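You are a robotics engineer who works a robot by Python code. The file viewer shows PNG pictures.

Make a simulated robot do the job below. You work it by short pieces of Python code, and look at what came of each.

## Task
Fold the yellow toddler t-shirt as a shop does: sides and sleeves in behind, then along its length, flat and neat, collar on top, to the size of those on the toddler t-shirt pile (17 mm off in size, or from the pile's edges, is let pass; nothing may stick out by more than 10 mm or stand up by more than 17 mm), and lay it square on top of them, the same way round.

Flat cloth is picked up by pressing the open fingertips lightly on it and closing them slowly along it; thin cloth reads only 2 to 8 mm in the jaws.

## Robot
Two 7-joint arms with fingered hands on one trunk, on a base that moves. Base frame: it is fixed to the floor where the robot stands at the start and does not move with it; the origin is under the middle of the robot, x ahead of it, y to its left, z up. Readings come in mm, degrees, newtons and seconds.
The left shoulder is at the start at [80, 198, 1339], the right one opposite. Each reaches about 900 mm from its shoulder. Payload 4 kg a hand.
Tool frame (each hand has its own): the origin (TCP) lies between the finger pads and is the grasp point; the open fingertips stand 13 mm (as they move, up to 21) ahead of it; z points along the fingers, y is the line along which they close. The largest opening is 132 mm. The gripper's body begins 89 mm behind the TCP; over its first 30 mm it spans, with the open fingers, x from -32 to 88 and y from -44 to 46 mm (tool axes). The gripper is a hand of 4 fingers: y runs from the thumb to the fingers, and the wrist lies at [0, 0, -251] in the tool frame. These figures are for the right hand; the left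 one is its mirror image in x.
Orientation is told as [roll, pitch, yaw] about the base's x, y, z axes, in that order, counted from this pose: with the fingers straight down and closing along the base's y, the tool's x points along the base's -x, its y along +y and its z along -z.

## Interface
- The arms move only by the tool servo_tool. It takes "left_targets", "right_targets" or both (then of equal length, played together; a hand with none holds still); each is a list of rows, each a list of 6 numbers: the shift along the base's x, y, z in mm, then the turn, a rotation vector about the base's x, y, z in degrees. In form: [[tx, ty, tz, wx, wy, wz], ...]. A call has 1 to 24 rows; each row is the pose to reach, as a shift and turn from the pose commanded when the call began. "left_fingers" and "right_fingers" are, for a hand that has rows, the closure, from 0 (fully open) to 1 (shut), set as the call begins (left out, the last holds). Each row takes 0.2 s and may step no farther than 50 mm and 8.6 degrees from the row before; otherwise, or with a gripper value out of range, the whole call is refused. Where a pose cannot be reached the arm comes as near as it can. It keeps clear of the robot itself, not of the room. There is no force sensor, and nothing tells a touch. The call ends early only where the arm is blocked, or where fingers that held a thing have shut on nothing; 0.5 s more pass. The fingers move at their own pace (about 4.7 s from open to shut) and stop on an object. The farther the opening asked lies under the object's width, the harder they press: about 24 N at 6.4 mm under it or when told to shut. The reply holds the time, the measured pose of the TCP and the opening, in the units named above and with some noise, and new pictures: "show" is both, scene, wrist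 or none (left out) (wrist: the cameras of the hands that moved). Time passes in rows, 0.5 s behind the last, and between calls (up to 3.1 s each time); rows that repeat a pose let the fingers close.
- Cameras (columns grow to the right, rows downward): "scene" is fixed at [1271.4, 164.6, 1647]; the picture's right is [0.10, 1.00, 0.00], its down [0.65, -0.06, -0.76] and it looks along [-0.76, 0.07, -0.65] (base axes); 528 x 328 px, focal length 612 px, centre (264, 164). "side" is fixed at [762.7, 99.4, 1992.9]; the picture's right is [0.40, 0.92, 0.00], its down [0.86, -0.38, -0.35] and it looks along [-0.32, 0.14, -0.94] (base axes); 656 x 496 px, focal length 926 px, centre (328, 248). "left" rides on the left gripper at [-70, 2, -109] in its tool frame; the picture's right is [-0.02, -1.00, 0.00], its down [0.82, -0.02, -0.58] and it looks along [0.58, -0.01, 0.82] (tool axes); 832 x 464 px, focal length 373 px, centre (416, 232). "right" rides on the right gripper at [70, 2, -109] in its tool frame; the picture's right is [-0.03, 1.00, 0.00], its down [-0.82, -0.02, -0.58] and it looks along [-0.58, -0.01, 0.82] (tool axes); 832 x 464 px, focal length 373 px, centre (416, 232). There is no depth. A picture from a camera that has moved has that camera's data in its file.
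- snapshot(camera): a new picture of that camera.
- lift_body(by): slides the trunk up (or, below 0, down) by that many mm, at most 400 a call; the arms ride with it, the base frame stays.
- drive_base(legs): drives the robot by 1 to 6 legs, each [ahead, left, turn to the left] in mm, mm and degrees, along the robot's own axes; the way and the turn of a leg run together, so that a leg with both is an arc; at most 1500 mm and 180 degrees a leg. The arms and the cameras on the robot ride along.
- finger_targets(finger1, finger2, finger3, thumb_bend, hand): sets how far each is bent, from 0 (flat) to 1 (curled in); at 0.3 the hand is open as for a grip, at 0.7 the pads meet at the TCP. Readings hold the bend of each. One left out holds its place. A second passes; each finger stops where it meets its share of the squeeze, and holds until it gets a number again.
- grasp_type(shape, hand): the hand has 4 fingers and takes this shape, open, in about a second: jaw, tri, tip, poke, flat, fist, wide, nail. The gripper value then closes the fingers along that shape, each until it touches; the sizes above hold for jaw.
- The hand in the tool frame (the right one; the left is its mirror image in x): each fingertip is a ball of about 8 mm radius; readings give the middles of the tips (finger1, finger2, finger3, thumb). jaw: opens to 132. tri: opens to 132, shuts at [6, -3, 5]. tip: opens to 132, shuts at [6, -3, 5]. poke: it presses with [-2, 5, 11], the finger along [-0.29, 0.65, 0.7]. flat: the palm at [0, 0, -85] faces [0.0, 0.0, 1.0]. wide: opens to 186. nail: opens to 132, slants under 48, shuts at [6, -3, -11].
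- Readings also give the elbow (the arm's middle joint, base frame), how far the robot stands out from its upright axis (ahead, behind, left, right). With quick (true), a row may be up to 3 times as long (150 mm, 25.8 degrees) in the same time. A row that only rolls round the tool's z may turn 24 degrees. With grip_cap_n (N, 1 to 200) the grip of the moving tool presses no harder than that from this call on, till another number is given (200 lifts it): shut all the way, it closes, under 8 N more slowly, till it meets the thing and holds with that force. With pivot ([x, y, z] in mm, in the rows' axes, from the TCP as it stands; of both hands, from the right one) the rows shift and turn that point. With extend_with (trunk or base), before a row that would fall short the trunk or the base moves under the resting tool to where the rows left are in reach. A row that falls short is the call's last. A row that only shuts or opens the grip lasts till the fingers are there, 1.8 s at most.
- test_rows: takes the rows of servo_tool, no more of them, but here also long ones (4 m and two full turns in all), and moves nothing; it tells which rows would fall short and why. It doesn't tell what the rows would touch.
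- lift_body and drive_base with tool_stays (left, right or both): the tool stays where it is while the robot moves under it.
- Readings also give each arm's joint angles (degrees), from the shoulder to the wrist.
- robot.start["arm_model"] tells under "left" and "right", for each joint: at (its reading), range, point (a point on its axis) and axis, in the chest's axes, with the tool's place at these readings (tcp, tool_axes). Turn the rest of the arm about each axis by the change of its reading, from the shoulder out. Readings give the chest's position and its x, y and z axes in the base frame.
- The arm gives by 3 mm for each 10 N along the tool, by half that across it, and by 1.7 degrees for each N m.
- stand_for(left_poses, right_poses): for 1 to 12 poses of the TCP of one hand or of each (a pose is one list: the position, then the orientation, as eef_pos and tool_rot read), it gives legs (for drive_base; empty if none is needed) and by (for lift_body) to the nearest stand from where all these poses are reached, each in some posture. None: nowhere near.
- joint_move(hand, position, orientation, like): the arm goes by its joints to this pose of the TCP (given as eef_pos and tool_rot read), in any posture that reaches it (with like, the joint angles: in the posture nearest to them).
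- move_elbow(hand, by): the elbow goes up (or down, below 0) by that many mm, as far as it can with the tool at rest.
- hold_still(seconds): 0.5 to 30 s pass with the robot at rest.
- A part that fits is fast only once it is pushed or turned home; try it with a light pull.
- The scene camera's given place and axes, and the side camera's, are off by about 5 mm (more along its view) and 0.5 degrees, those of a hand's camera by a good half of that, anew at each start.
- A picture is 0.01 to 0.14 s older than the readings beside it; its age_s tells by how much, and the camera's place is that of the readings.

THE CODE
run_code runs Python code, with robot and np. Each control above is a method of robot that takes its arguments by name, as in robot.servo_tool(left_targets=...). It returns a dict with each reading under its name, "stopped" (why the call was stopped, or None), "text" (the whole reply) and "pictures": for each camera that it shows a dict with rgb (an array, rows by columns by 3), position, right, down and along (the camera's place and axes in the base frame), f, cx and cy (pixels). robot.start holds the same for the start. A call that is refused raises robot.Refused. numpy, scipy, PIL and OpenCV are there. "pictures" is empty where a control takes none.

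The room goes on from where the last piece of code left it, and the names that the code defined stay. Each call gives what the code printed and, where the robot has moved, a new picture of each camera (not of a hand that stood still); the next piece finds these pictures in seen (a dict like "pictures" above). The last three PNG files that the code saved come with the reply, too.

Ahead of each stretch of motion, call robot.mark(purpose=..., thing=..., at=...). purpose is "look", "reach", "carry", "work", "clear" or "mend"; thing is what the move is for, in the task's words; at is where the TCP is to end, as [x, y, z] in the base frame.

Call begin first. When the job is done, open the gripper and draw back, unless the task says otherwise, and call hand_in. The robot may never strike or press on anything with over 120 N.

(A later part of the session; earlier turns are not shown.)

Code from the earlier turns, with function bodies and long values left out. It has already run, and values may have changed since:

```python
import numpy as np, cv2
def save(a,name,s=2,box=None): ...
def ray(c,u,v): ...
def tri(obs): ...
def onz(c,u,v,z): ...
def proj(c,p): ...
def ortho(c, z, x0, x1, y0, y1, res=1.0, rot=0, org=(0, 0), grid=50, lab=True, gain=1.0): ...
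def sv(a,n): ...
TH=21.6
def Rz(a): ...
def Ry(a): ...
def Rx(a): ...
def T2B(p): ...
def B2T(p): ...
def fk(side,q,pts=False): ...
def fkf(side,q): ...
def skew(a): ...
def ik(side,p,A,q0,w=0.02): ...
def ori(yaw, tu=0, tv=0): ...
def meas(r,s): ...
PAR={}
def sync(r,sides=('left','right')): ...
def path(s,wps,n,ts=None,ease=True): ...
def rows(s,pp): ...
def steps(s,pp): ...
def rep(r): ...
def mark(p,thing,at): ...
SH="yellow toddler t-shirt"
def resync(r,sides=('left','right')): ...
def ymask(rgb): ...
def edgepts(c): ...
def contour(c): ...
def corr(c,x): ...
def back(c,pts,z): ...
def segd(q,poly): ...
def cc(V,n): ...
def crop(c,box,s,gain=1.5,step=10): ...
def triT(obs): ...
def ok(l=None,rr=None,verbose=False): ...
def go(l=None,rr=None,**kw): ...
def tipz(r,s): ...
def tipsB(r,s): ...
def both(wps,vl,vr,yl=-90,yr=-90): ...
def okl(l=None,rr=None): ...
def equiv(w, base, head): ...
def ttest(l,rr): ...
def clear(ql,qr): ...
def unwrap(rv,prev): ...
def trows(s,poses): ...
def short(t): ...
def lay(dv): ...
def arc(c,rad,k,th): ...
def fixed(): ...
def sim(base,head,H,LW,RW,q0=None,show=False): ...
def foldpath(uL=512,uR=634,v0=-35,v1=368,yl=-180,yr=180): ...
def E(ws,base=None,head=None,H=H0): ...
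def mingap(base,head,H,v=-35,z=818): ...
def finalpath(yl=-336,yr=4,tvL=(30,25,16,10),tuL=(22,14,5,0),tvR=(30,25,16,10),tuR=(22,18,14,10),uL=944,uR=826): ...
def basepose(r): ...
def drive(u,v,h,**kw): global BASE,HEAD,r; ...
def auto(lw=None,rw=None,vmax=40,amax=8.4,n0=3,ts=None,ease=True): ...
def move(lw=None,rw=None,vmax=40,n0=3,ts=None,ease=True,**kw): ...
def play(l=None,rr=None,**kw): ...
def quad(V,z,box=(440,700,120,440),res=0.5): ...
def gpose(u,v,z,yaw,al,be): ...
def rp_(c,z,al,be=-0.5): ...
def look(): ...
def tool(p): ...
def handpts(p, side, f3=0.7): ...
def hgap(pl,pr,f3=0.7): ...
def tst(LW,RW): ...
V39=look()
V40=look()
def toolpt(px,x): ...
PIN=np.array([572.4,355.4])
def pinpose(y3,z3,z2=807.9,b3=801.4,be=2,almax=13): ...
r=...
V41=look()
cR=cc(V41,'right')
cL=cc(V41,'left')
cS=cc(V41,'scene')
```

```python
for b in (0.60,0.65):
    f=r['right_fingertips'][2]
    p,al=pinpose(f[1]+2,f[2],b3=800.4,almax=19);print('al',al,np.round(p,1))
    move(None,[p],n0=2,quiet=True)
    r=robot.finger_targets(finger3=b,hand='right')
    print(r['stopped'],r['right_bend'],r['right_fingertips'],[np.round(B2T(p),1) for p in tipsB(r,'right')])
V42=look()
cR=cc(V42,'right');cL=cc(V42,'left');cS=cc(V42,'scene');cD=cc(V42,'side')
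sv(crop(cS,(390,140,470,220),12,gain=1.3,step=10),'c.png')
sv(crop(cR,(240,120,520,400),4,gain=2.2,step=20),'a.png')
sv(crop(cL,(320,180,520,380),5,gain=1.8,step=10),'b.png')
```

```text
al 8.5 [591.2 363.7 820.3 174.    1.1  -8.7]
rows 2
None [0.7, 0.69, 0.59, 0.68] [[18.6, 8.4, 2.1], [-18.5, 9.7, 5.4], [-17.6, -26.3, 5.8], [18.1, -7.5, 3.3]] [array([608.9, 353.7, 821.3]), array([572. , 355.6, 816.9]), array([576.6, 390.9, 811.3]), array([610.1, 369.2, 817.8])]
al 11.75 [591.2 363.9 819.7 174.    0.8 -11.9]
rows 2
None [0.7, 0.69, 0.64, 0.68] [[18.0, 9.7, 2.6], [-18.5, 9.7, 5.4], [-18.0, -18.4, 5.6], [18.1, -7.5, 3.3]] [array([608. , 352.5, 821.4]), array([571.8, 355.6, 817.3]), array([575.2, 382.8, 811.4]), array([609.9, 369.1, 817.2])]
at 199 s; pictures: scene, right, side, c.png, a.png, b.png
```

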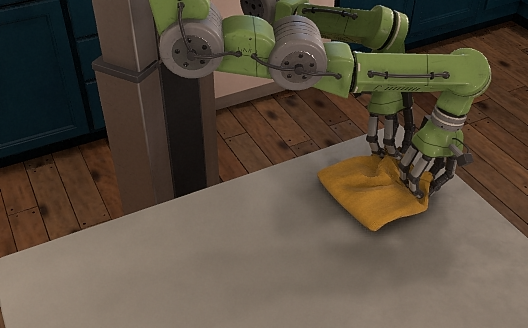

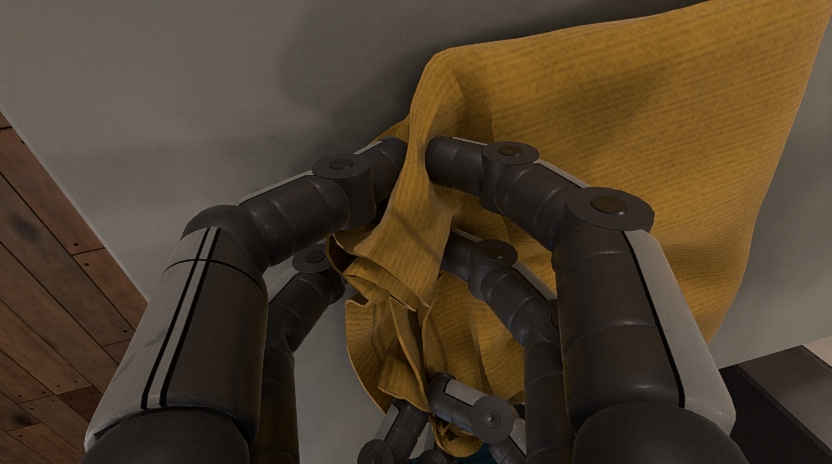

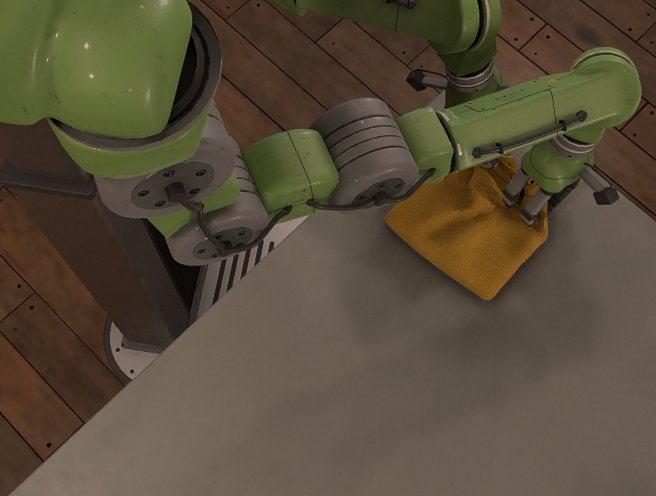

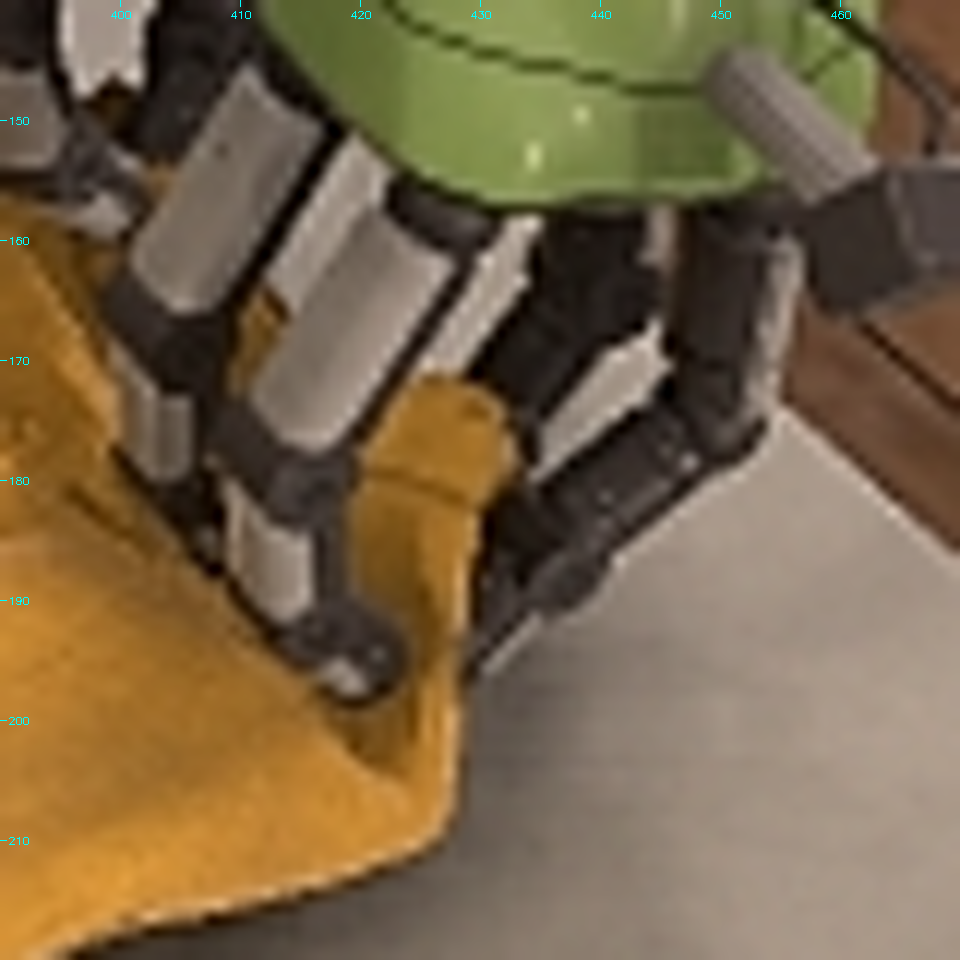

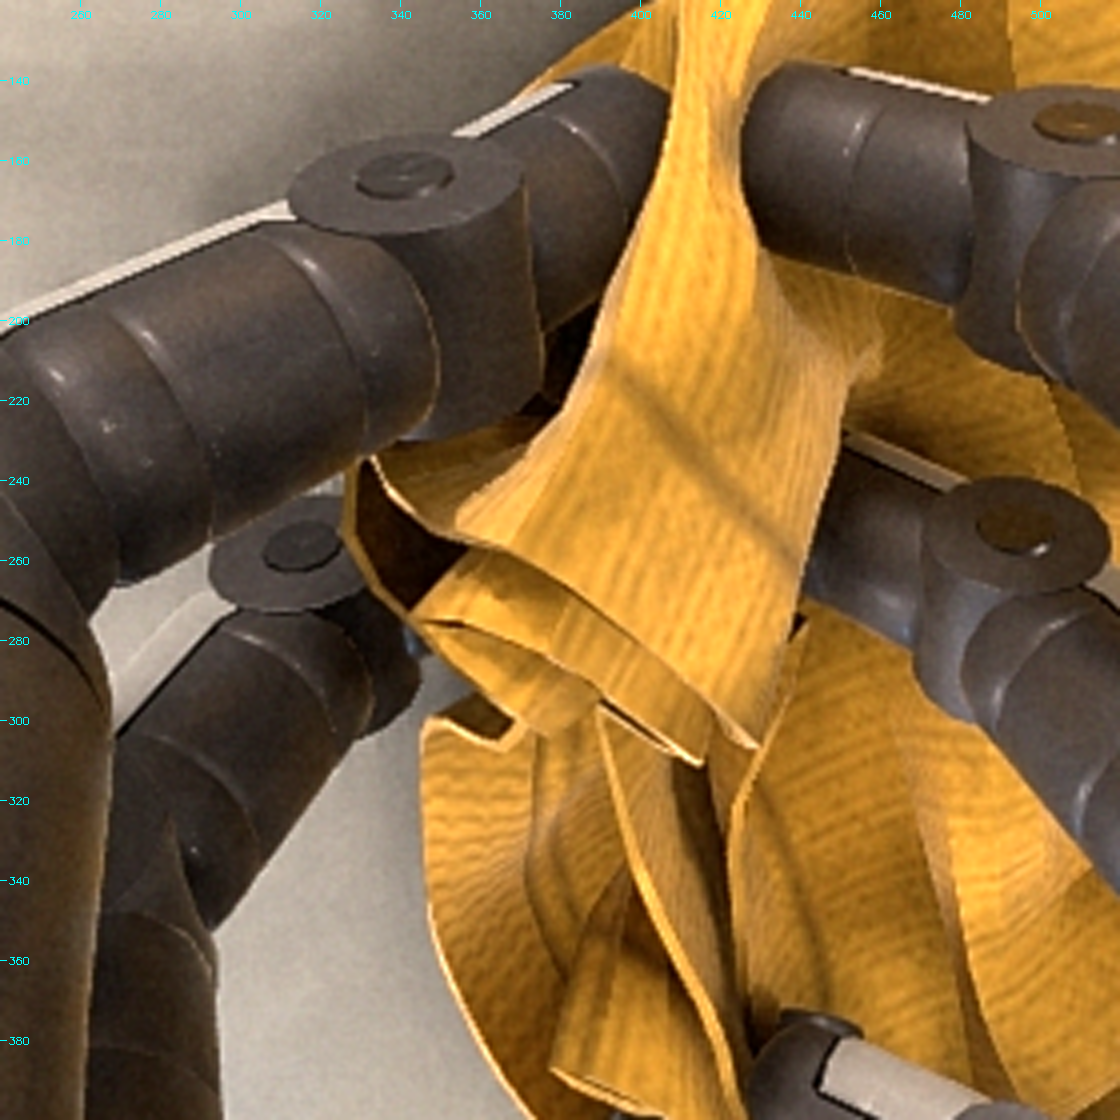

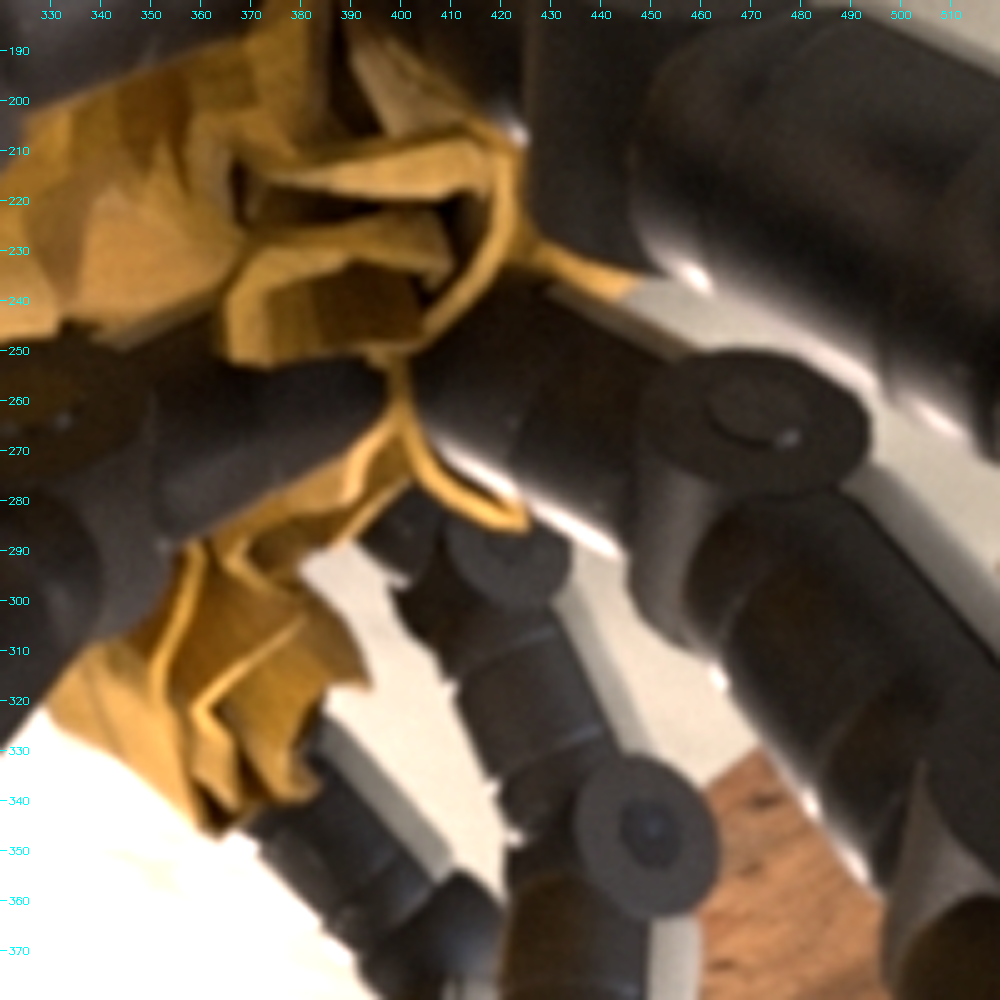

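```python
p,al=pinpose(-14,5.5,b3=800.6,almax=19);print(al)
move(None,[p],n0=2,quiet=True)
r=robot.finger_targets(finger3=0.69,hand='right')
print(r['stopped'],r['right_bend'],r['right_fingertips'],[np.round(B2T(p),1) for p in tipsB(r,'right')])
r=robot.finger_targets(finger2=0.715,finger3=0.715,hand='right')
print(r['stopped'],r['right_bend'],r['right_fingertips'],[np.round(B2T(p),1) for p in tipsB(r,'right')])
V43=look()
cR=cc(V43,'right');cL=cc(V43,'left');cS=cc(V43,'scene');cD=cc(V43,'side')
sv(crop(cR,(240,120,520,400),4,gain=2.2,step=20),'a.png')
sv(crop(cL,(320,180,520,380),5,gain=1.8,step=10),'b.png')
```

```text
17.25
rows 2
None [0.7, 0.68, 0.67, 0.68] [[18.0, 9.7, 2.6], [-18.4, 11.6, 5.9], [-17.5, -12.4, 5.7], [18.1, -7.5, 3.3]] [array([608.1, 352.9, 821.2]), array([571.7, 353.7, 817.4]), array([575.1, 376.5, 810.5]), array([610. , 369.1, 815.5])]
None [0.7, 0.69, 0.67, 0.68] [[18.0, 9.7, 2.6], [-18.4, 9.9, 4.5], [-17.7, -11.3, 7.1], [18.1, -7.5, 3.3]] [array([607.9, 352.9, 821.1]), array([571.7, 355.7, 818.1]), array([574.6, 374.9, 809.3]), array([609.8, 369. , 815.3])]
at 201 s; pictures: scene, right, side, a.png, b.png
```

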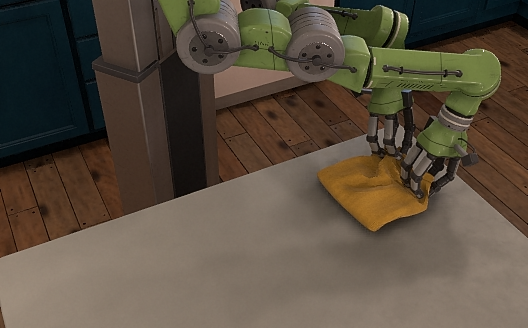

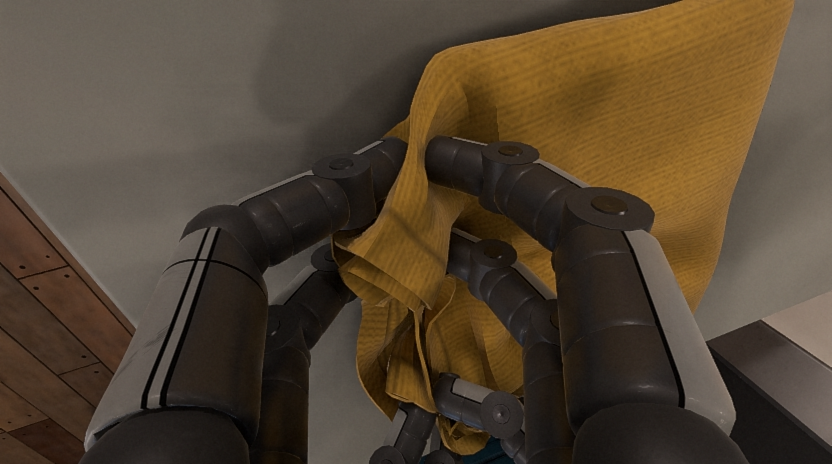

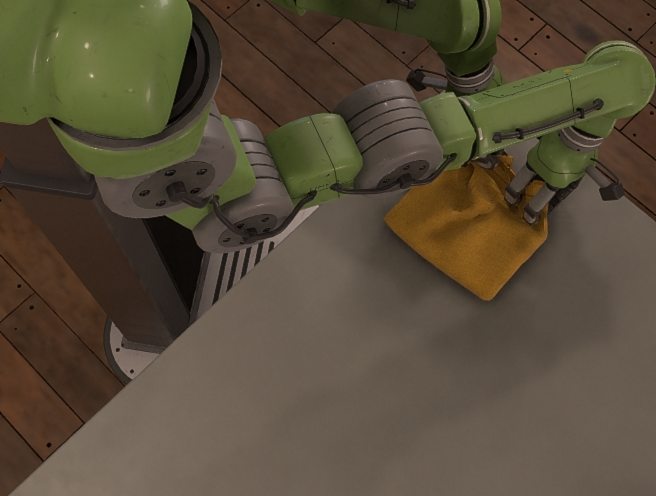

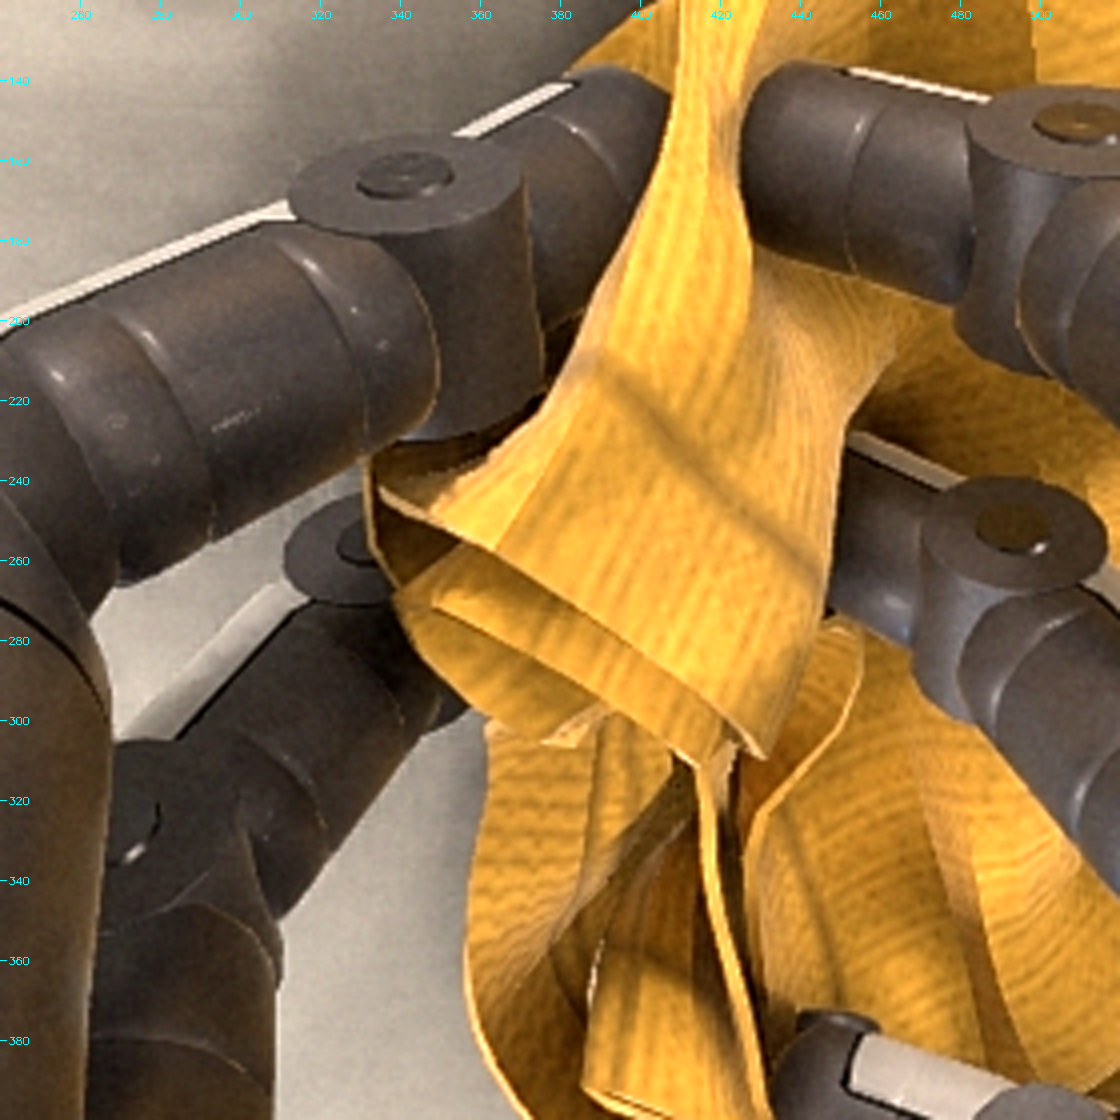

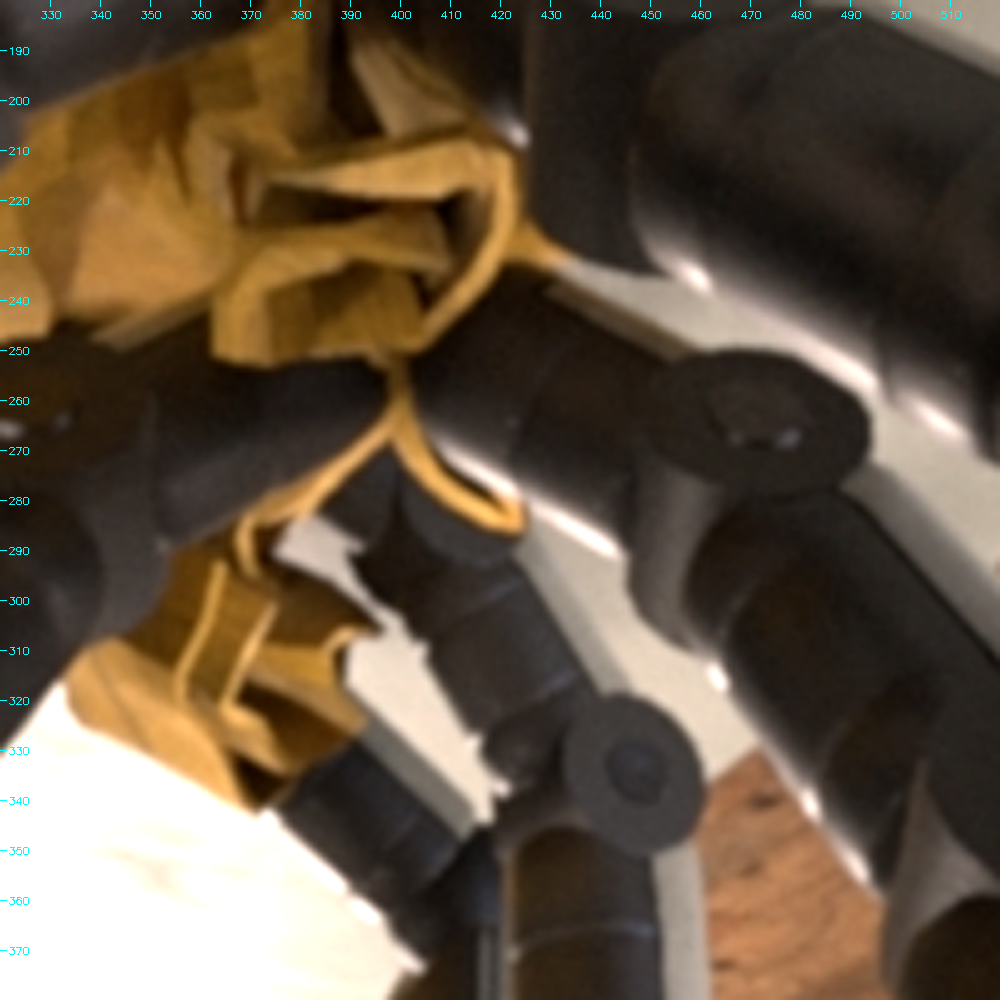

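```python
mark('carry',SH,[596,364,872])
move([gpose(489,371,874,-160,5,16)],[gpose(594,364,872,174,10,0)],n0=5)
print(r['right_fingertips'])
V44=look()
cR=cc(V44,'right');cL=cc(V44,'left');cS=cc(V44,'scene');cD=cc(V44,'side')
sv(crop(cS,(300,100,480,250),6,gain=1.3,step=10),'c.png')
sv(crop(cR,(240,20,600,464),3,gain=2.2,step=20),'a.png')
sv(crop(cL,(260,20,560,420),3,gain=1.8,step=20),'b.png')
```

```text
rows 5
t 202.8 stopped None chest z 1323.8
left [488.8 371.  873.9] err [-0.2  0.  -0.1] aerr [-0.1  0.1 -0.1] open 0.0 q [ -16.  -42.   58.   94.   43. -115.  -51.]
   tips y [17.4 11.5 -4.8 -1.4] z [4.7 6.7 6.1 4.5] lowest [857.8 865.4 864.7 856.5] bend [0.65, 0.68, 0.71, 0.7]
right [594.1 363.2 872.5] err [ 0.1 -0.8  0.5] aerr [ 0.1 -0.   0.1] open 1.3 q [-30.   5.  68.  20. 131. 128. -64.]
   tips y [  9.7   9.9 -10.7  -7.5] z [2.6 4.5 5.9 3.3] lowest [863.6 861.8 856.8 860. ] bend [0.7, 0.69, 0.68, 0.68]
[[18.0, 9.7, 2.6], [-18.4, 9.9, 4.5], [-17.8, -10.7, 5.9], [18.1, -7.5, 3.3]]
at 203 s; pictures: scene, right, left, side, c.png, a.png, b.png
```

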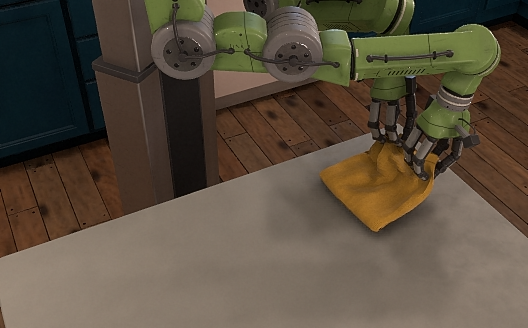

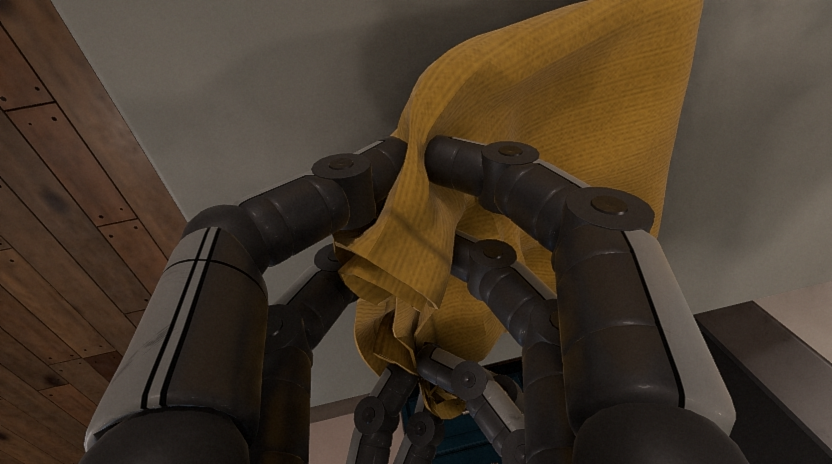

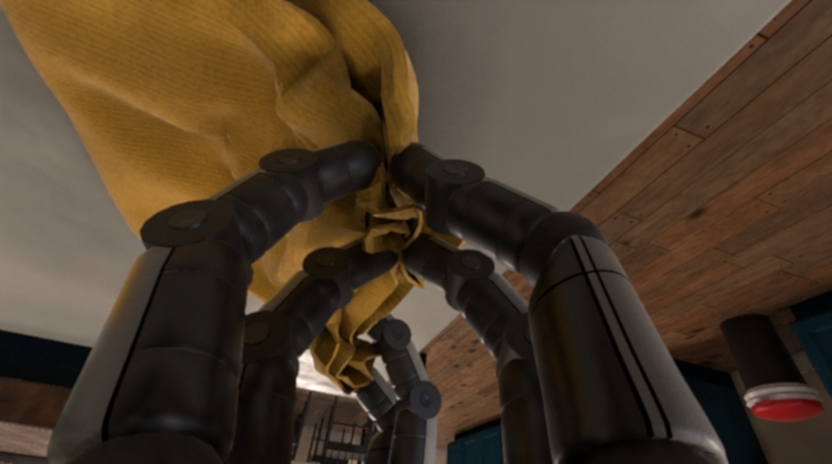

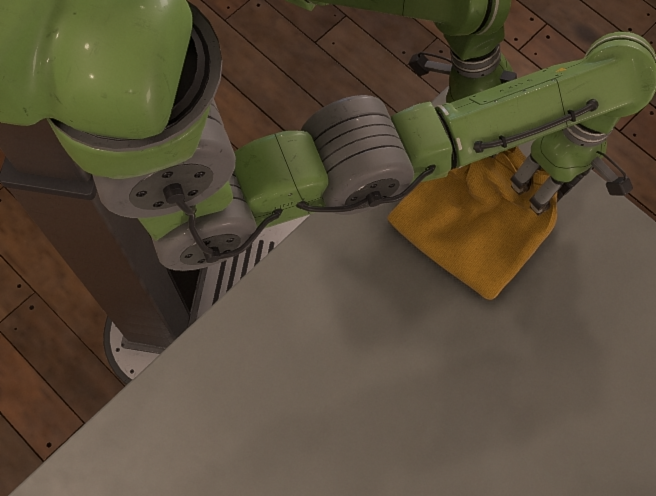

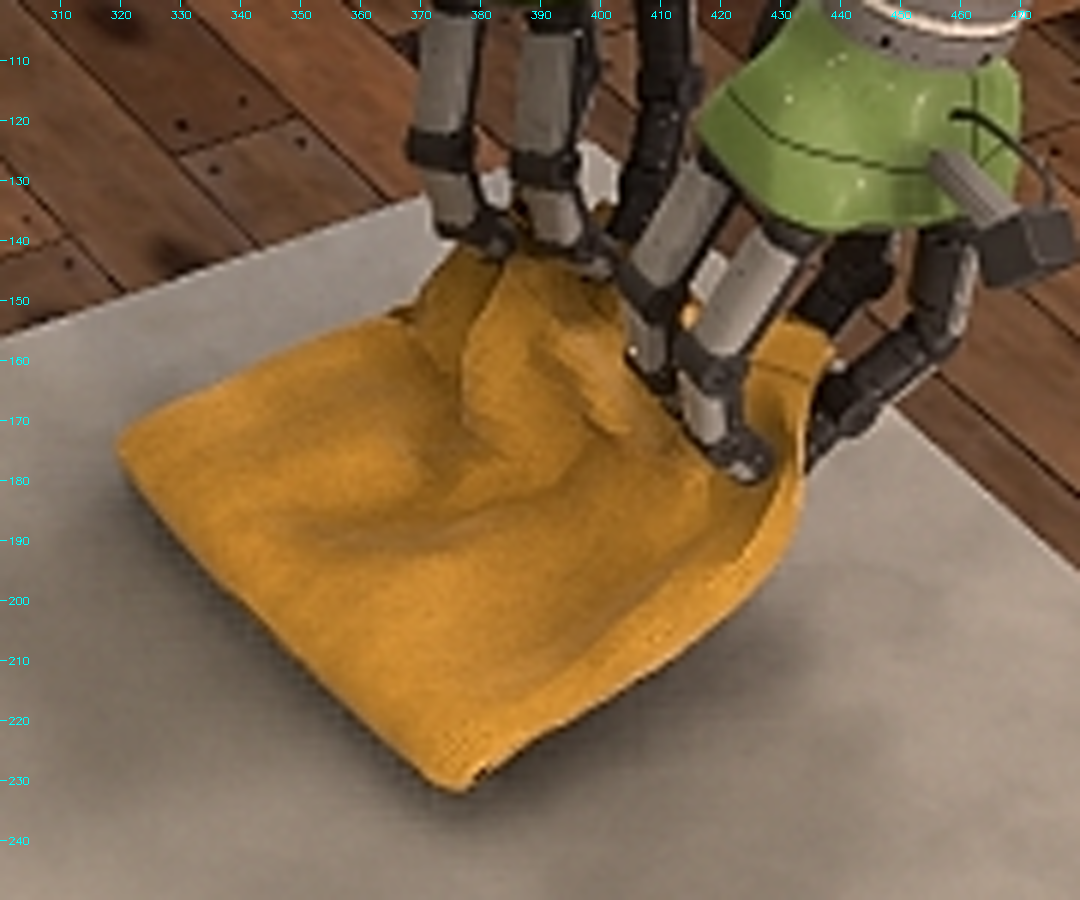

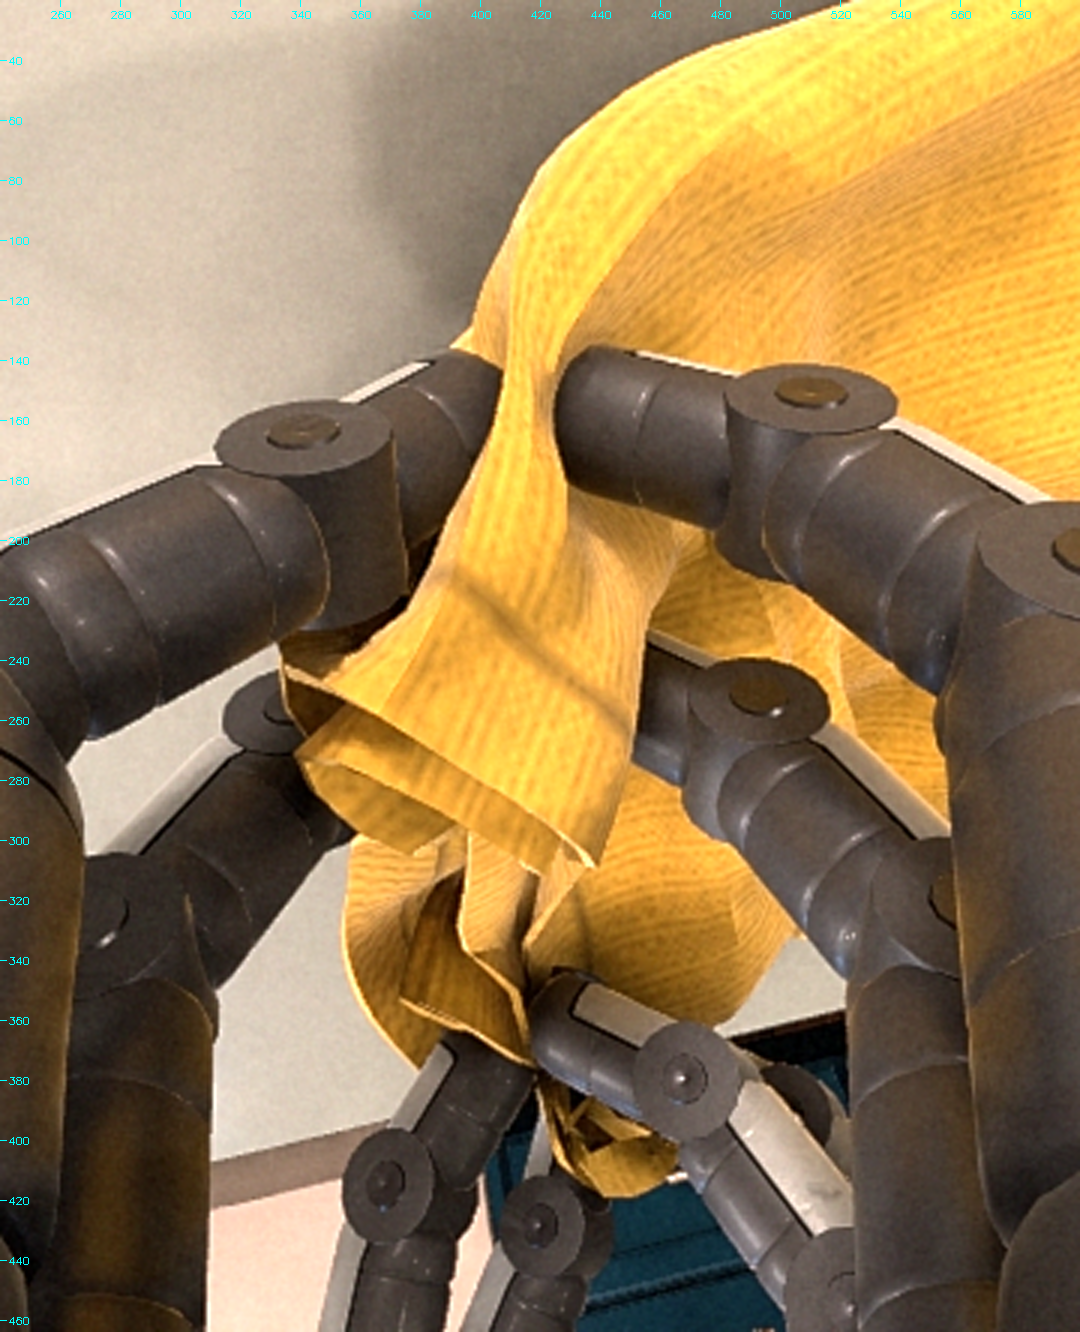

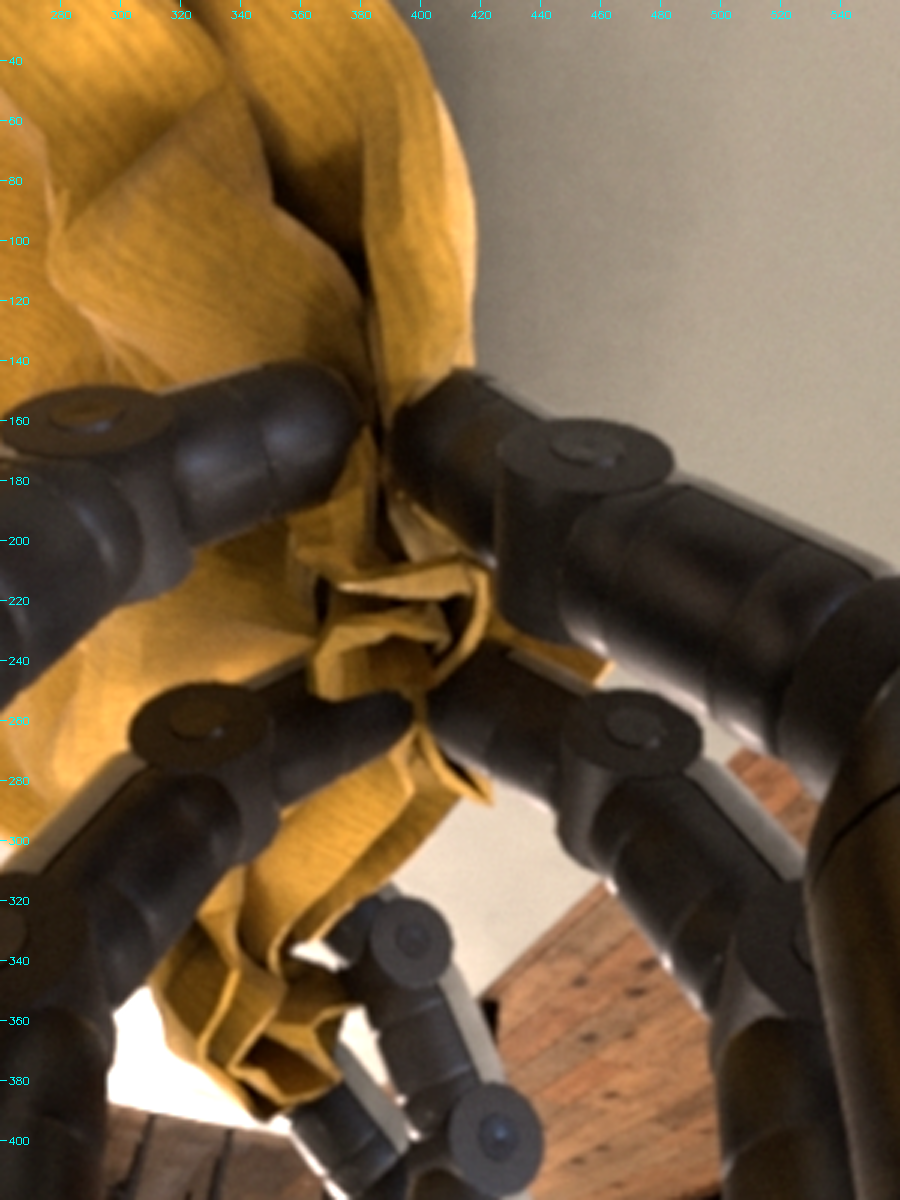

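```python
mark('mend',SH,[594,364,872])
r=robot.finger_targets(finger1=0.68,thumb_bend=0.45,hand='right')
print(r['stopped'],r['right_bend'],r['right_fingertips'],r['right_opening'])
V45=look()
cR=cc(V45,'right');cL=cc(V45,'left');cS=cc(V45,'scene');cD=cc(V45,'side')
sv(crop(cS,(300,100,480,250),6,gain=1.3,step=10),'c.png')
sv(crop(cR,(240,20,600,464),3,gain=2.2,step=20),'a.png')
sv(crop(cL,(260,200,500,420),4,gain=1.8,step=20),'b.png')
```

```text
None [0.68, 0.69, 0.68, 0.46] [[18.4, 11.9, 5.5], [-18.4, 9.9, 4.5], [-17.8, -10.3, 6.1], [17.9, -48.5, 4.8]] 44.9
at 204 s; pictures: scene, right, side, c.png, a.png, b.png
```

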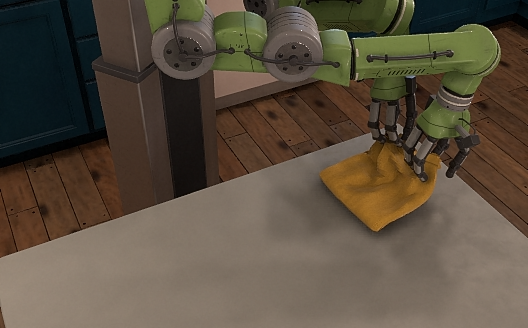

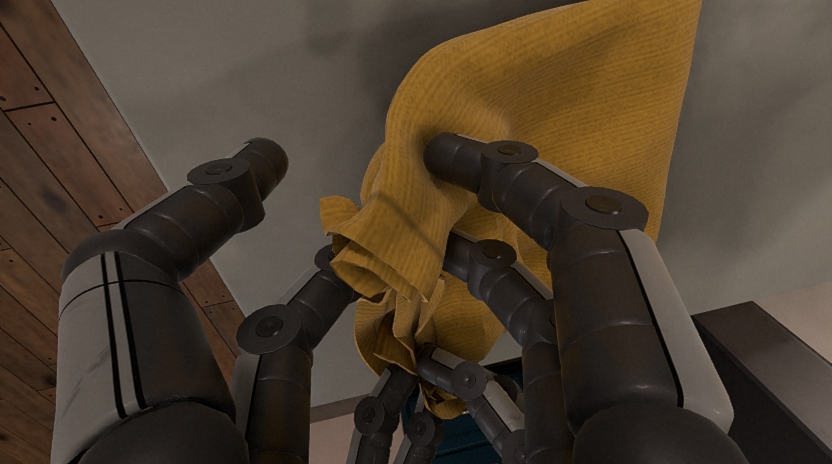

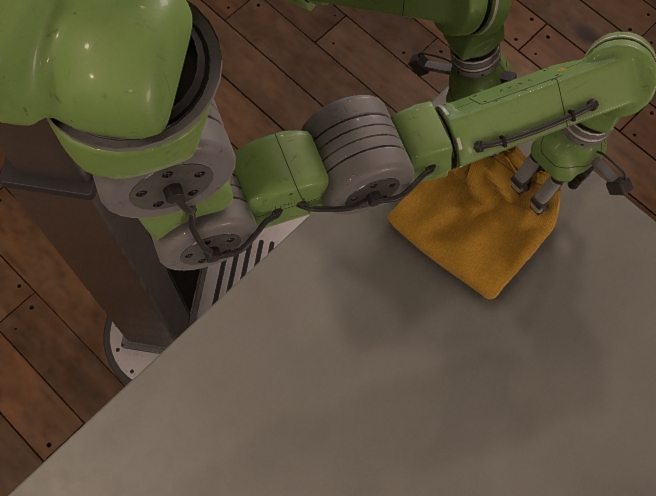

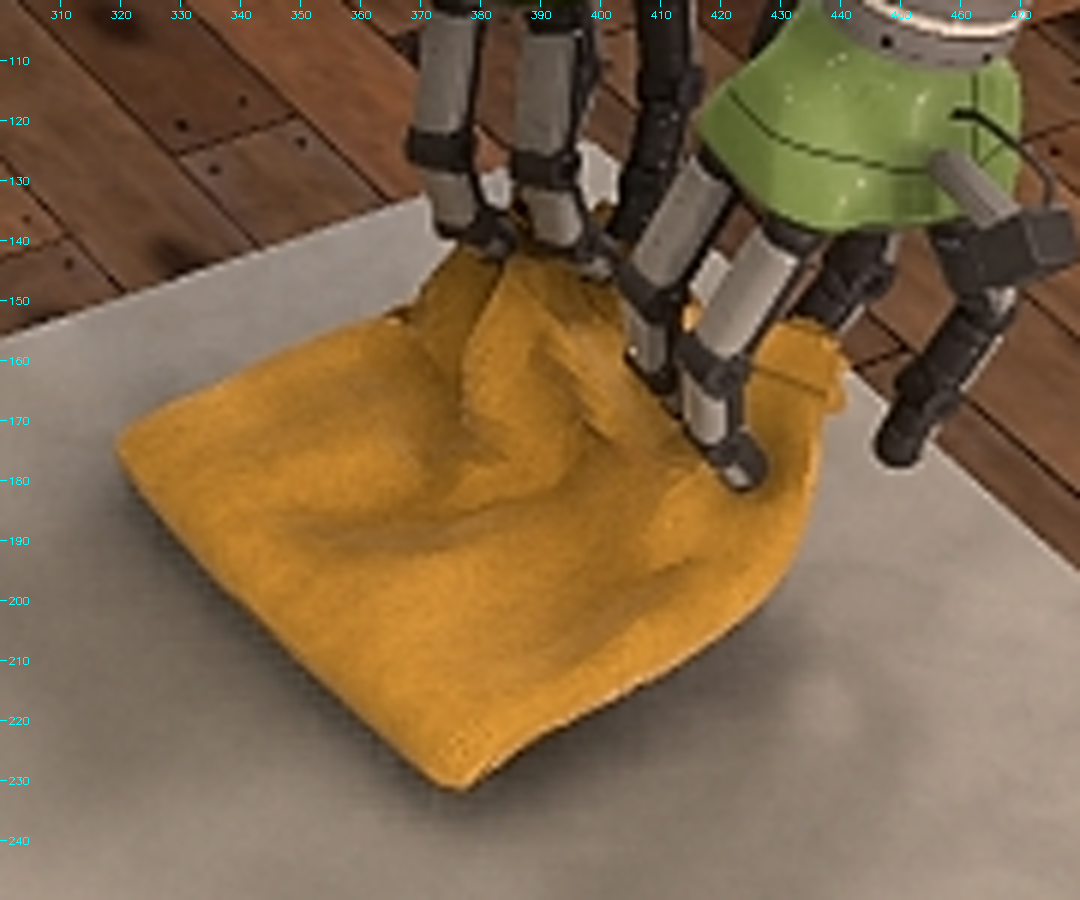

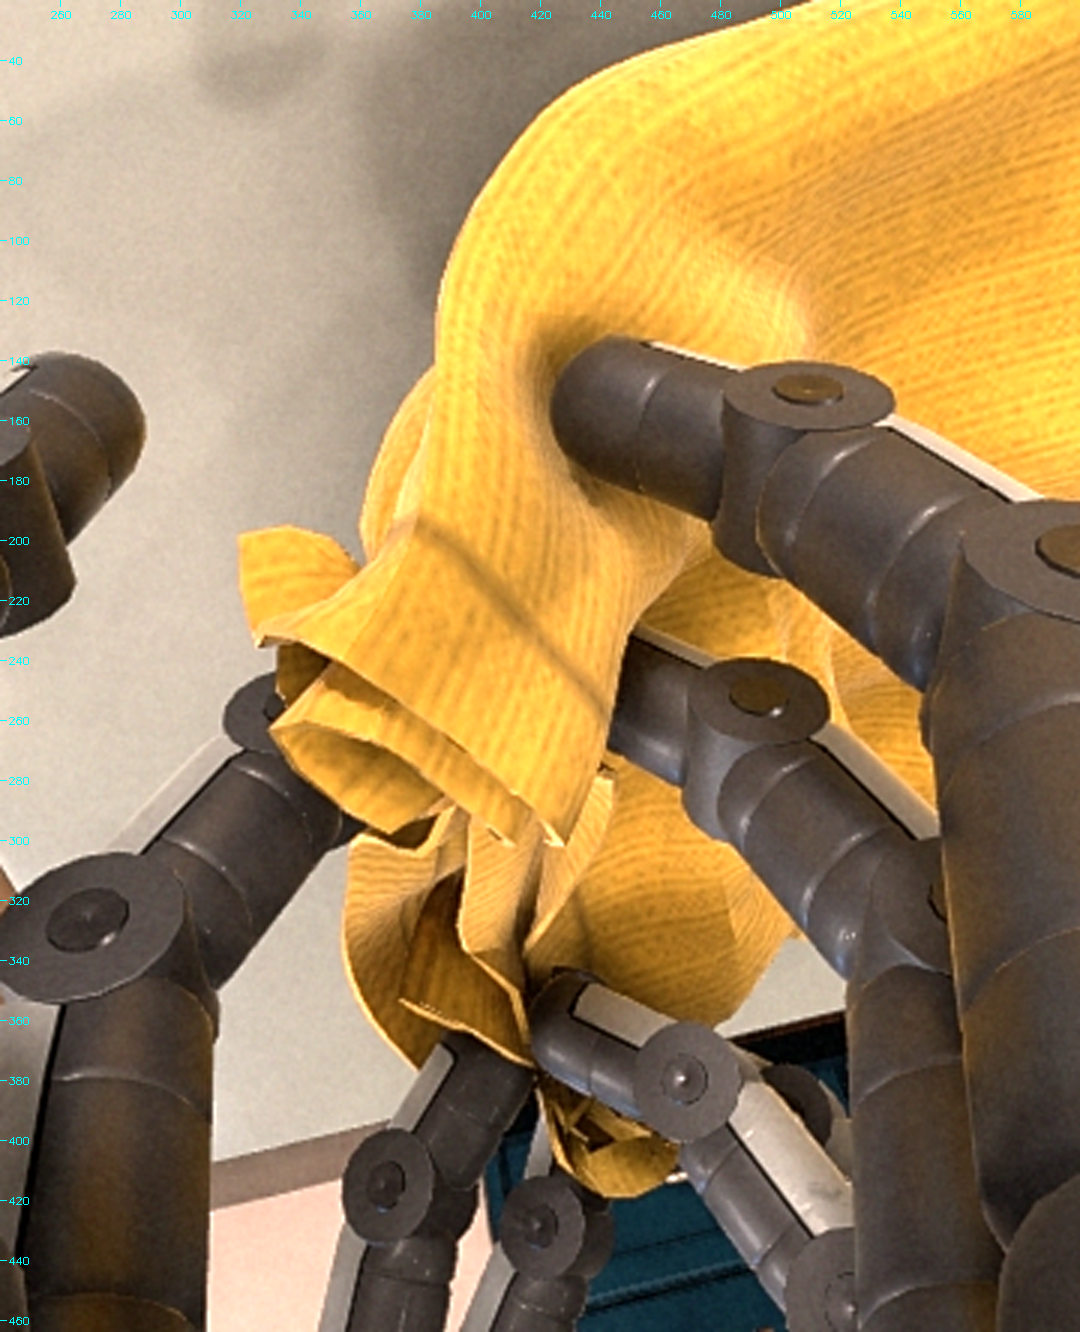

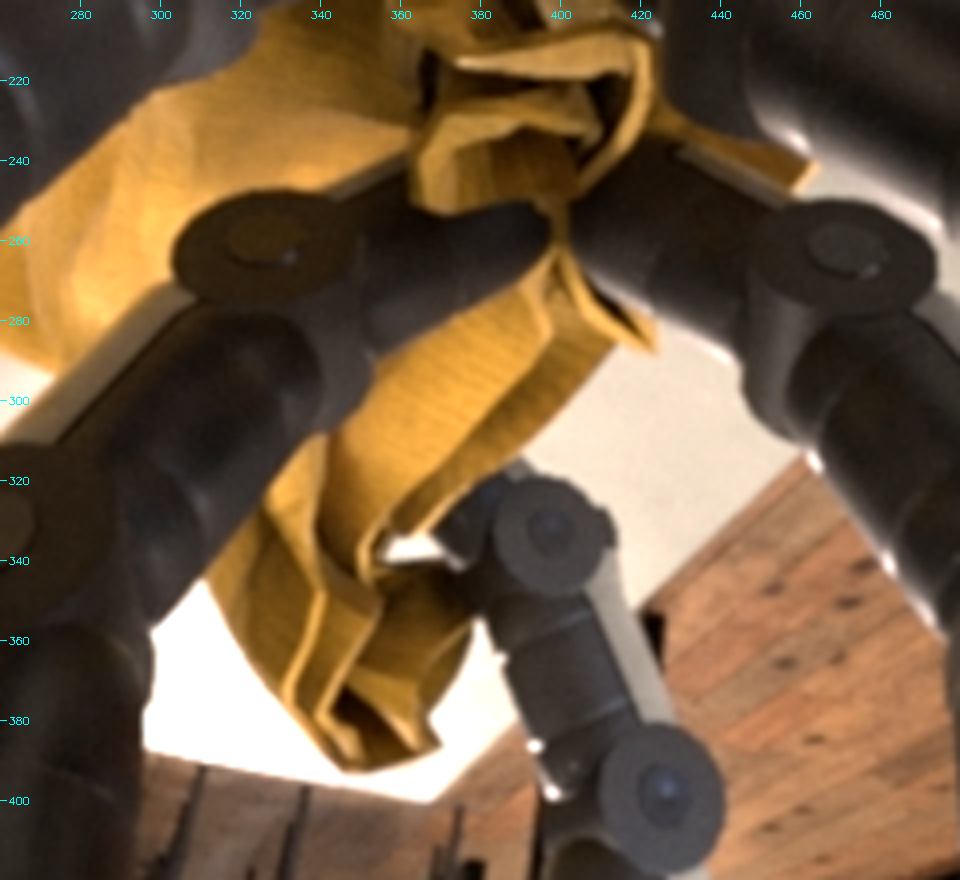

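```python
def pair(C,phi,tl,tr,dl=20,dr=-6,sl=63,sr=35,dz=0,dv=0):
    # C: top centre of packet; phi: direction left->right; tl,tr: world tilts (tu,tv)
    e=np.array([np.cos(np.radians(phi)),np.sin(np.radians(phi)),0.]); n=np.array([-e[1],e[0],0.])
    C=np.array(C,float)
    pl=np.r_[C-sl*e,phi-180+dl,tl[0],tl[1]]
    R=ori(phi+180+dr,tr[0],tr[1])
    pr=np.r_[C+sr*e+dv*n+[0,0,dz]-R@np.array([-18,0,0.]),phi+180+dr,tr[0],tr[1]]
    return pl,pr
print(np.round(PAR['left'],1),np.round(PAR['right'],1))
A1=pair((556,358,940),-8,(20,2),(2,-2),dz=-4,dv=-5)
A2=pair((565,345,1000),-25,(26,4),(8,8),dz=-5)
A3=pair((580,335,1035),-55,(26,0),(13,19),dz=-5)
for A in (A1,A2,A3): print(np.round(A[0],0),np.round(A[1],0),hgap(*A)[0])
print(tst([A1[0],A2[0],A3[0]],[A1[1],A2[1],A3[1]]))
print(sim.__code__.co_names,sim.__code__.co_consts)
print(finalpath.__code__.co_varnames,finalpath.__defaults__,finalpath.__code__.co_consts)
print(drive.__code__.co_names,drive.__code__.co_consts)
```

```text
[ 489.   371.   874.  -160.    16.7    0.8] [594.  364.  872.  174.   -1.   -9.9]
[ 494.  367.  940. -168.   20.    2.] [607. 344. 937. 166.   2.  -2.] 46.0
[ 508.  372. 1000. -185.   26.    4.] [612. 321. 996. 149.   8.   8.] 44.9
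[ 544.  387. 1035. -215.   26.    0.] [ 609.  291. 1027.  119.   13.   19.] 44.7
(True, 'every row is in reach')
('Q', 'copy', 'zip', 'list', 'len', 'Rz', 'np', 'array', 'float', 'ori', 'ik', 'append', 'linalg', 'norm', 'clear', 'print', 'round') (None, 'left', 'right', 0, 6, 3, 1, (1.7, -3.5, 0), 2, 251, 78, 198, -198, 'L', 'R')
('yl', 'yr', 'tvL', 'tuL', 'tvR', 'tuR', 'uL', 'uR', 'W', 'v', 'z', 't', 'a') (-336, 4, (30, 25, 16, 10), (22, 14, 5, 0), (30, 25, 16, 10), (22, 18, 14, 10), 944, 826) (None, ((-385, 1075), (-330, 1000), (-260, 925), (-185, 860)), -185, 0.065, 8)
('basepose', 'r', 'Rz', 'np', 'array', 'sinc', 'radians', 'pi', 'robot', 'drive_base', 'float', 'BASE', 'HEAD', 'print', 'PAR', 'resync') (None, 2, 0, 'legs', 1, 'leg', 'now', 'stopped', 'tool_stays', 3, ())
at 204 s; pictures: scene, side
```

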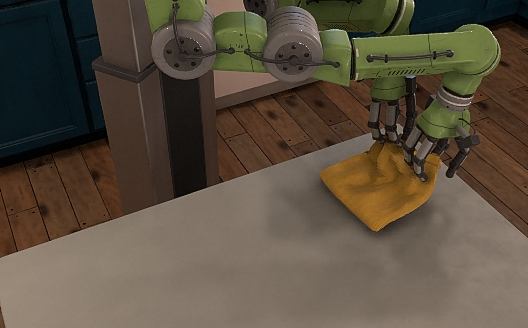

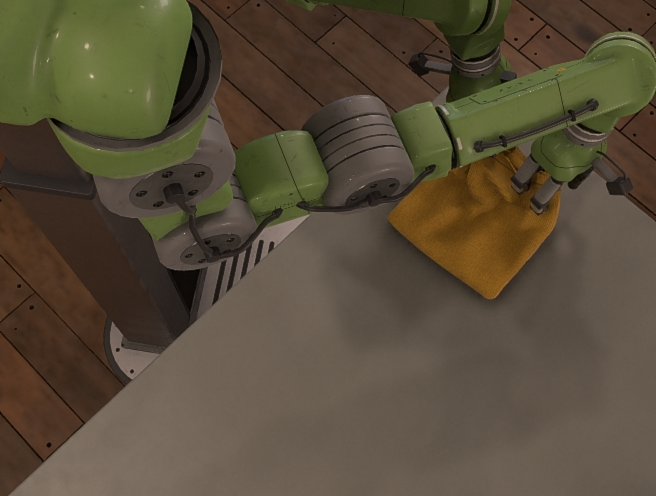

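```python
A1=pair((553,352,935),-3,(19,2),(2,-3),dz=-4,dv=-5,sr=32)
A2=pair((560,338,998),-13,(25,4),(7,6),dz=-5,sr=34)
A3=pair((580,335,1035),-55,(26,0),(13,19),dz=-5,sr=34)
mark('carry',SH,[609,291,1027])
move([A1[0],A2[0],A3[0]],[A1[1],A2[1],A3[1]],n0=18)
print(r['right_fingertips'],r['left_fingertips'])
V46=look()
cR=cc(V46,'right');cL=cc(V46,'left');cS=cc(V46,'scene');cD=cc(V46,'side')
sv(crop(cS,(320,20,500,220),5,gain=1.3,step=10),'c.png')
sv(crop(cR,(200,0,640,464),2,gain=2.2,step=20),'a.png')
sv(crop(cL,(200,0,640,464),2,gain=1.8,step=20),'b.png')
```

```text
rows 18
t 208.4 stopped None chest z 1323.8
left [ 544.8  385.9 1034.8] err [ 1.  -0.7 -0.2] aerr [ 0.  -0.2 -0.1] open 0.0 q [ -14.  -34.   74.   94.   63. -139.  -88.]
   tips y [16.3 11.5 -4.8 -1. ] z [5.1 6.7 6.1 5.1] lowest [1011.6 1024.3 1029.2 1015.4] bend [0.65, 0.68, 0.71, 0.7]
right [ 608.7  291.4 1026.3] err [ 0.7 -0.2 -0.4] aerr [-0.1 -0.1  0.1] open 45.8 q [-23. -42.  87.  82. 131. 131. -17.]
   tips y [ 11.9   9.9 -10.3 -48.5] z [5.5 4.5 6.1 4.8] lowest [1005.8 1014.  1019.4 1027.4] bend [0.68, 0.69, 0.69, 0.46]
[[18.4, 11.9, 5.5], [-18.4, 9.9, 4.5], [-17.8, -10.3, 6.1], [17.9, -48.5, 4.8]] [[-17.9, 16.3, 5.1], [17.9, 11.5, 6.7], [18.5, -4.8, 6.1], [-19.5, -1.0, 5.1]]
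at 209 s; pictures: scene, right, left, side, c.png, a.png, b.png
```

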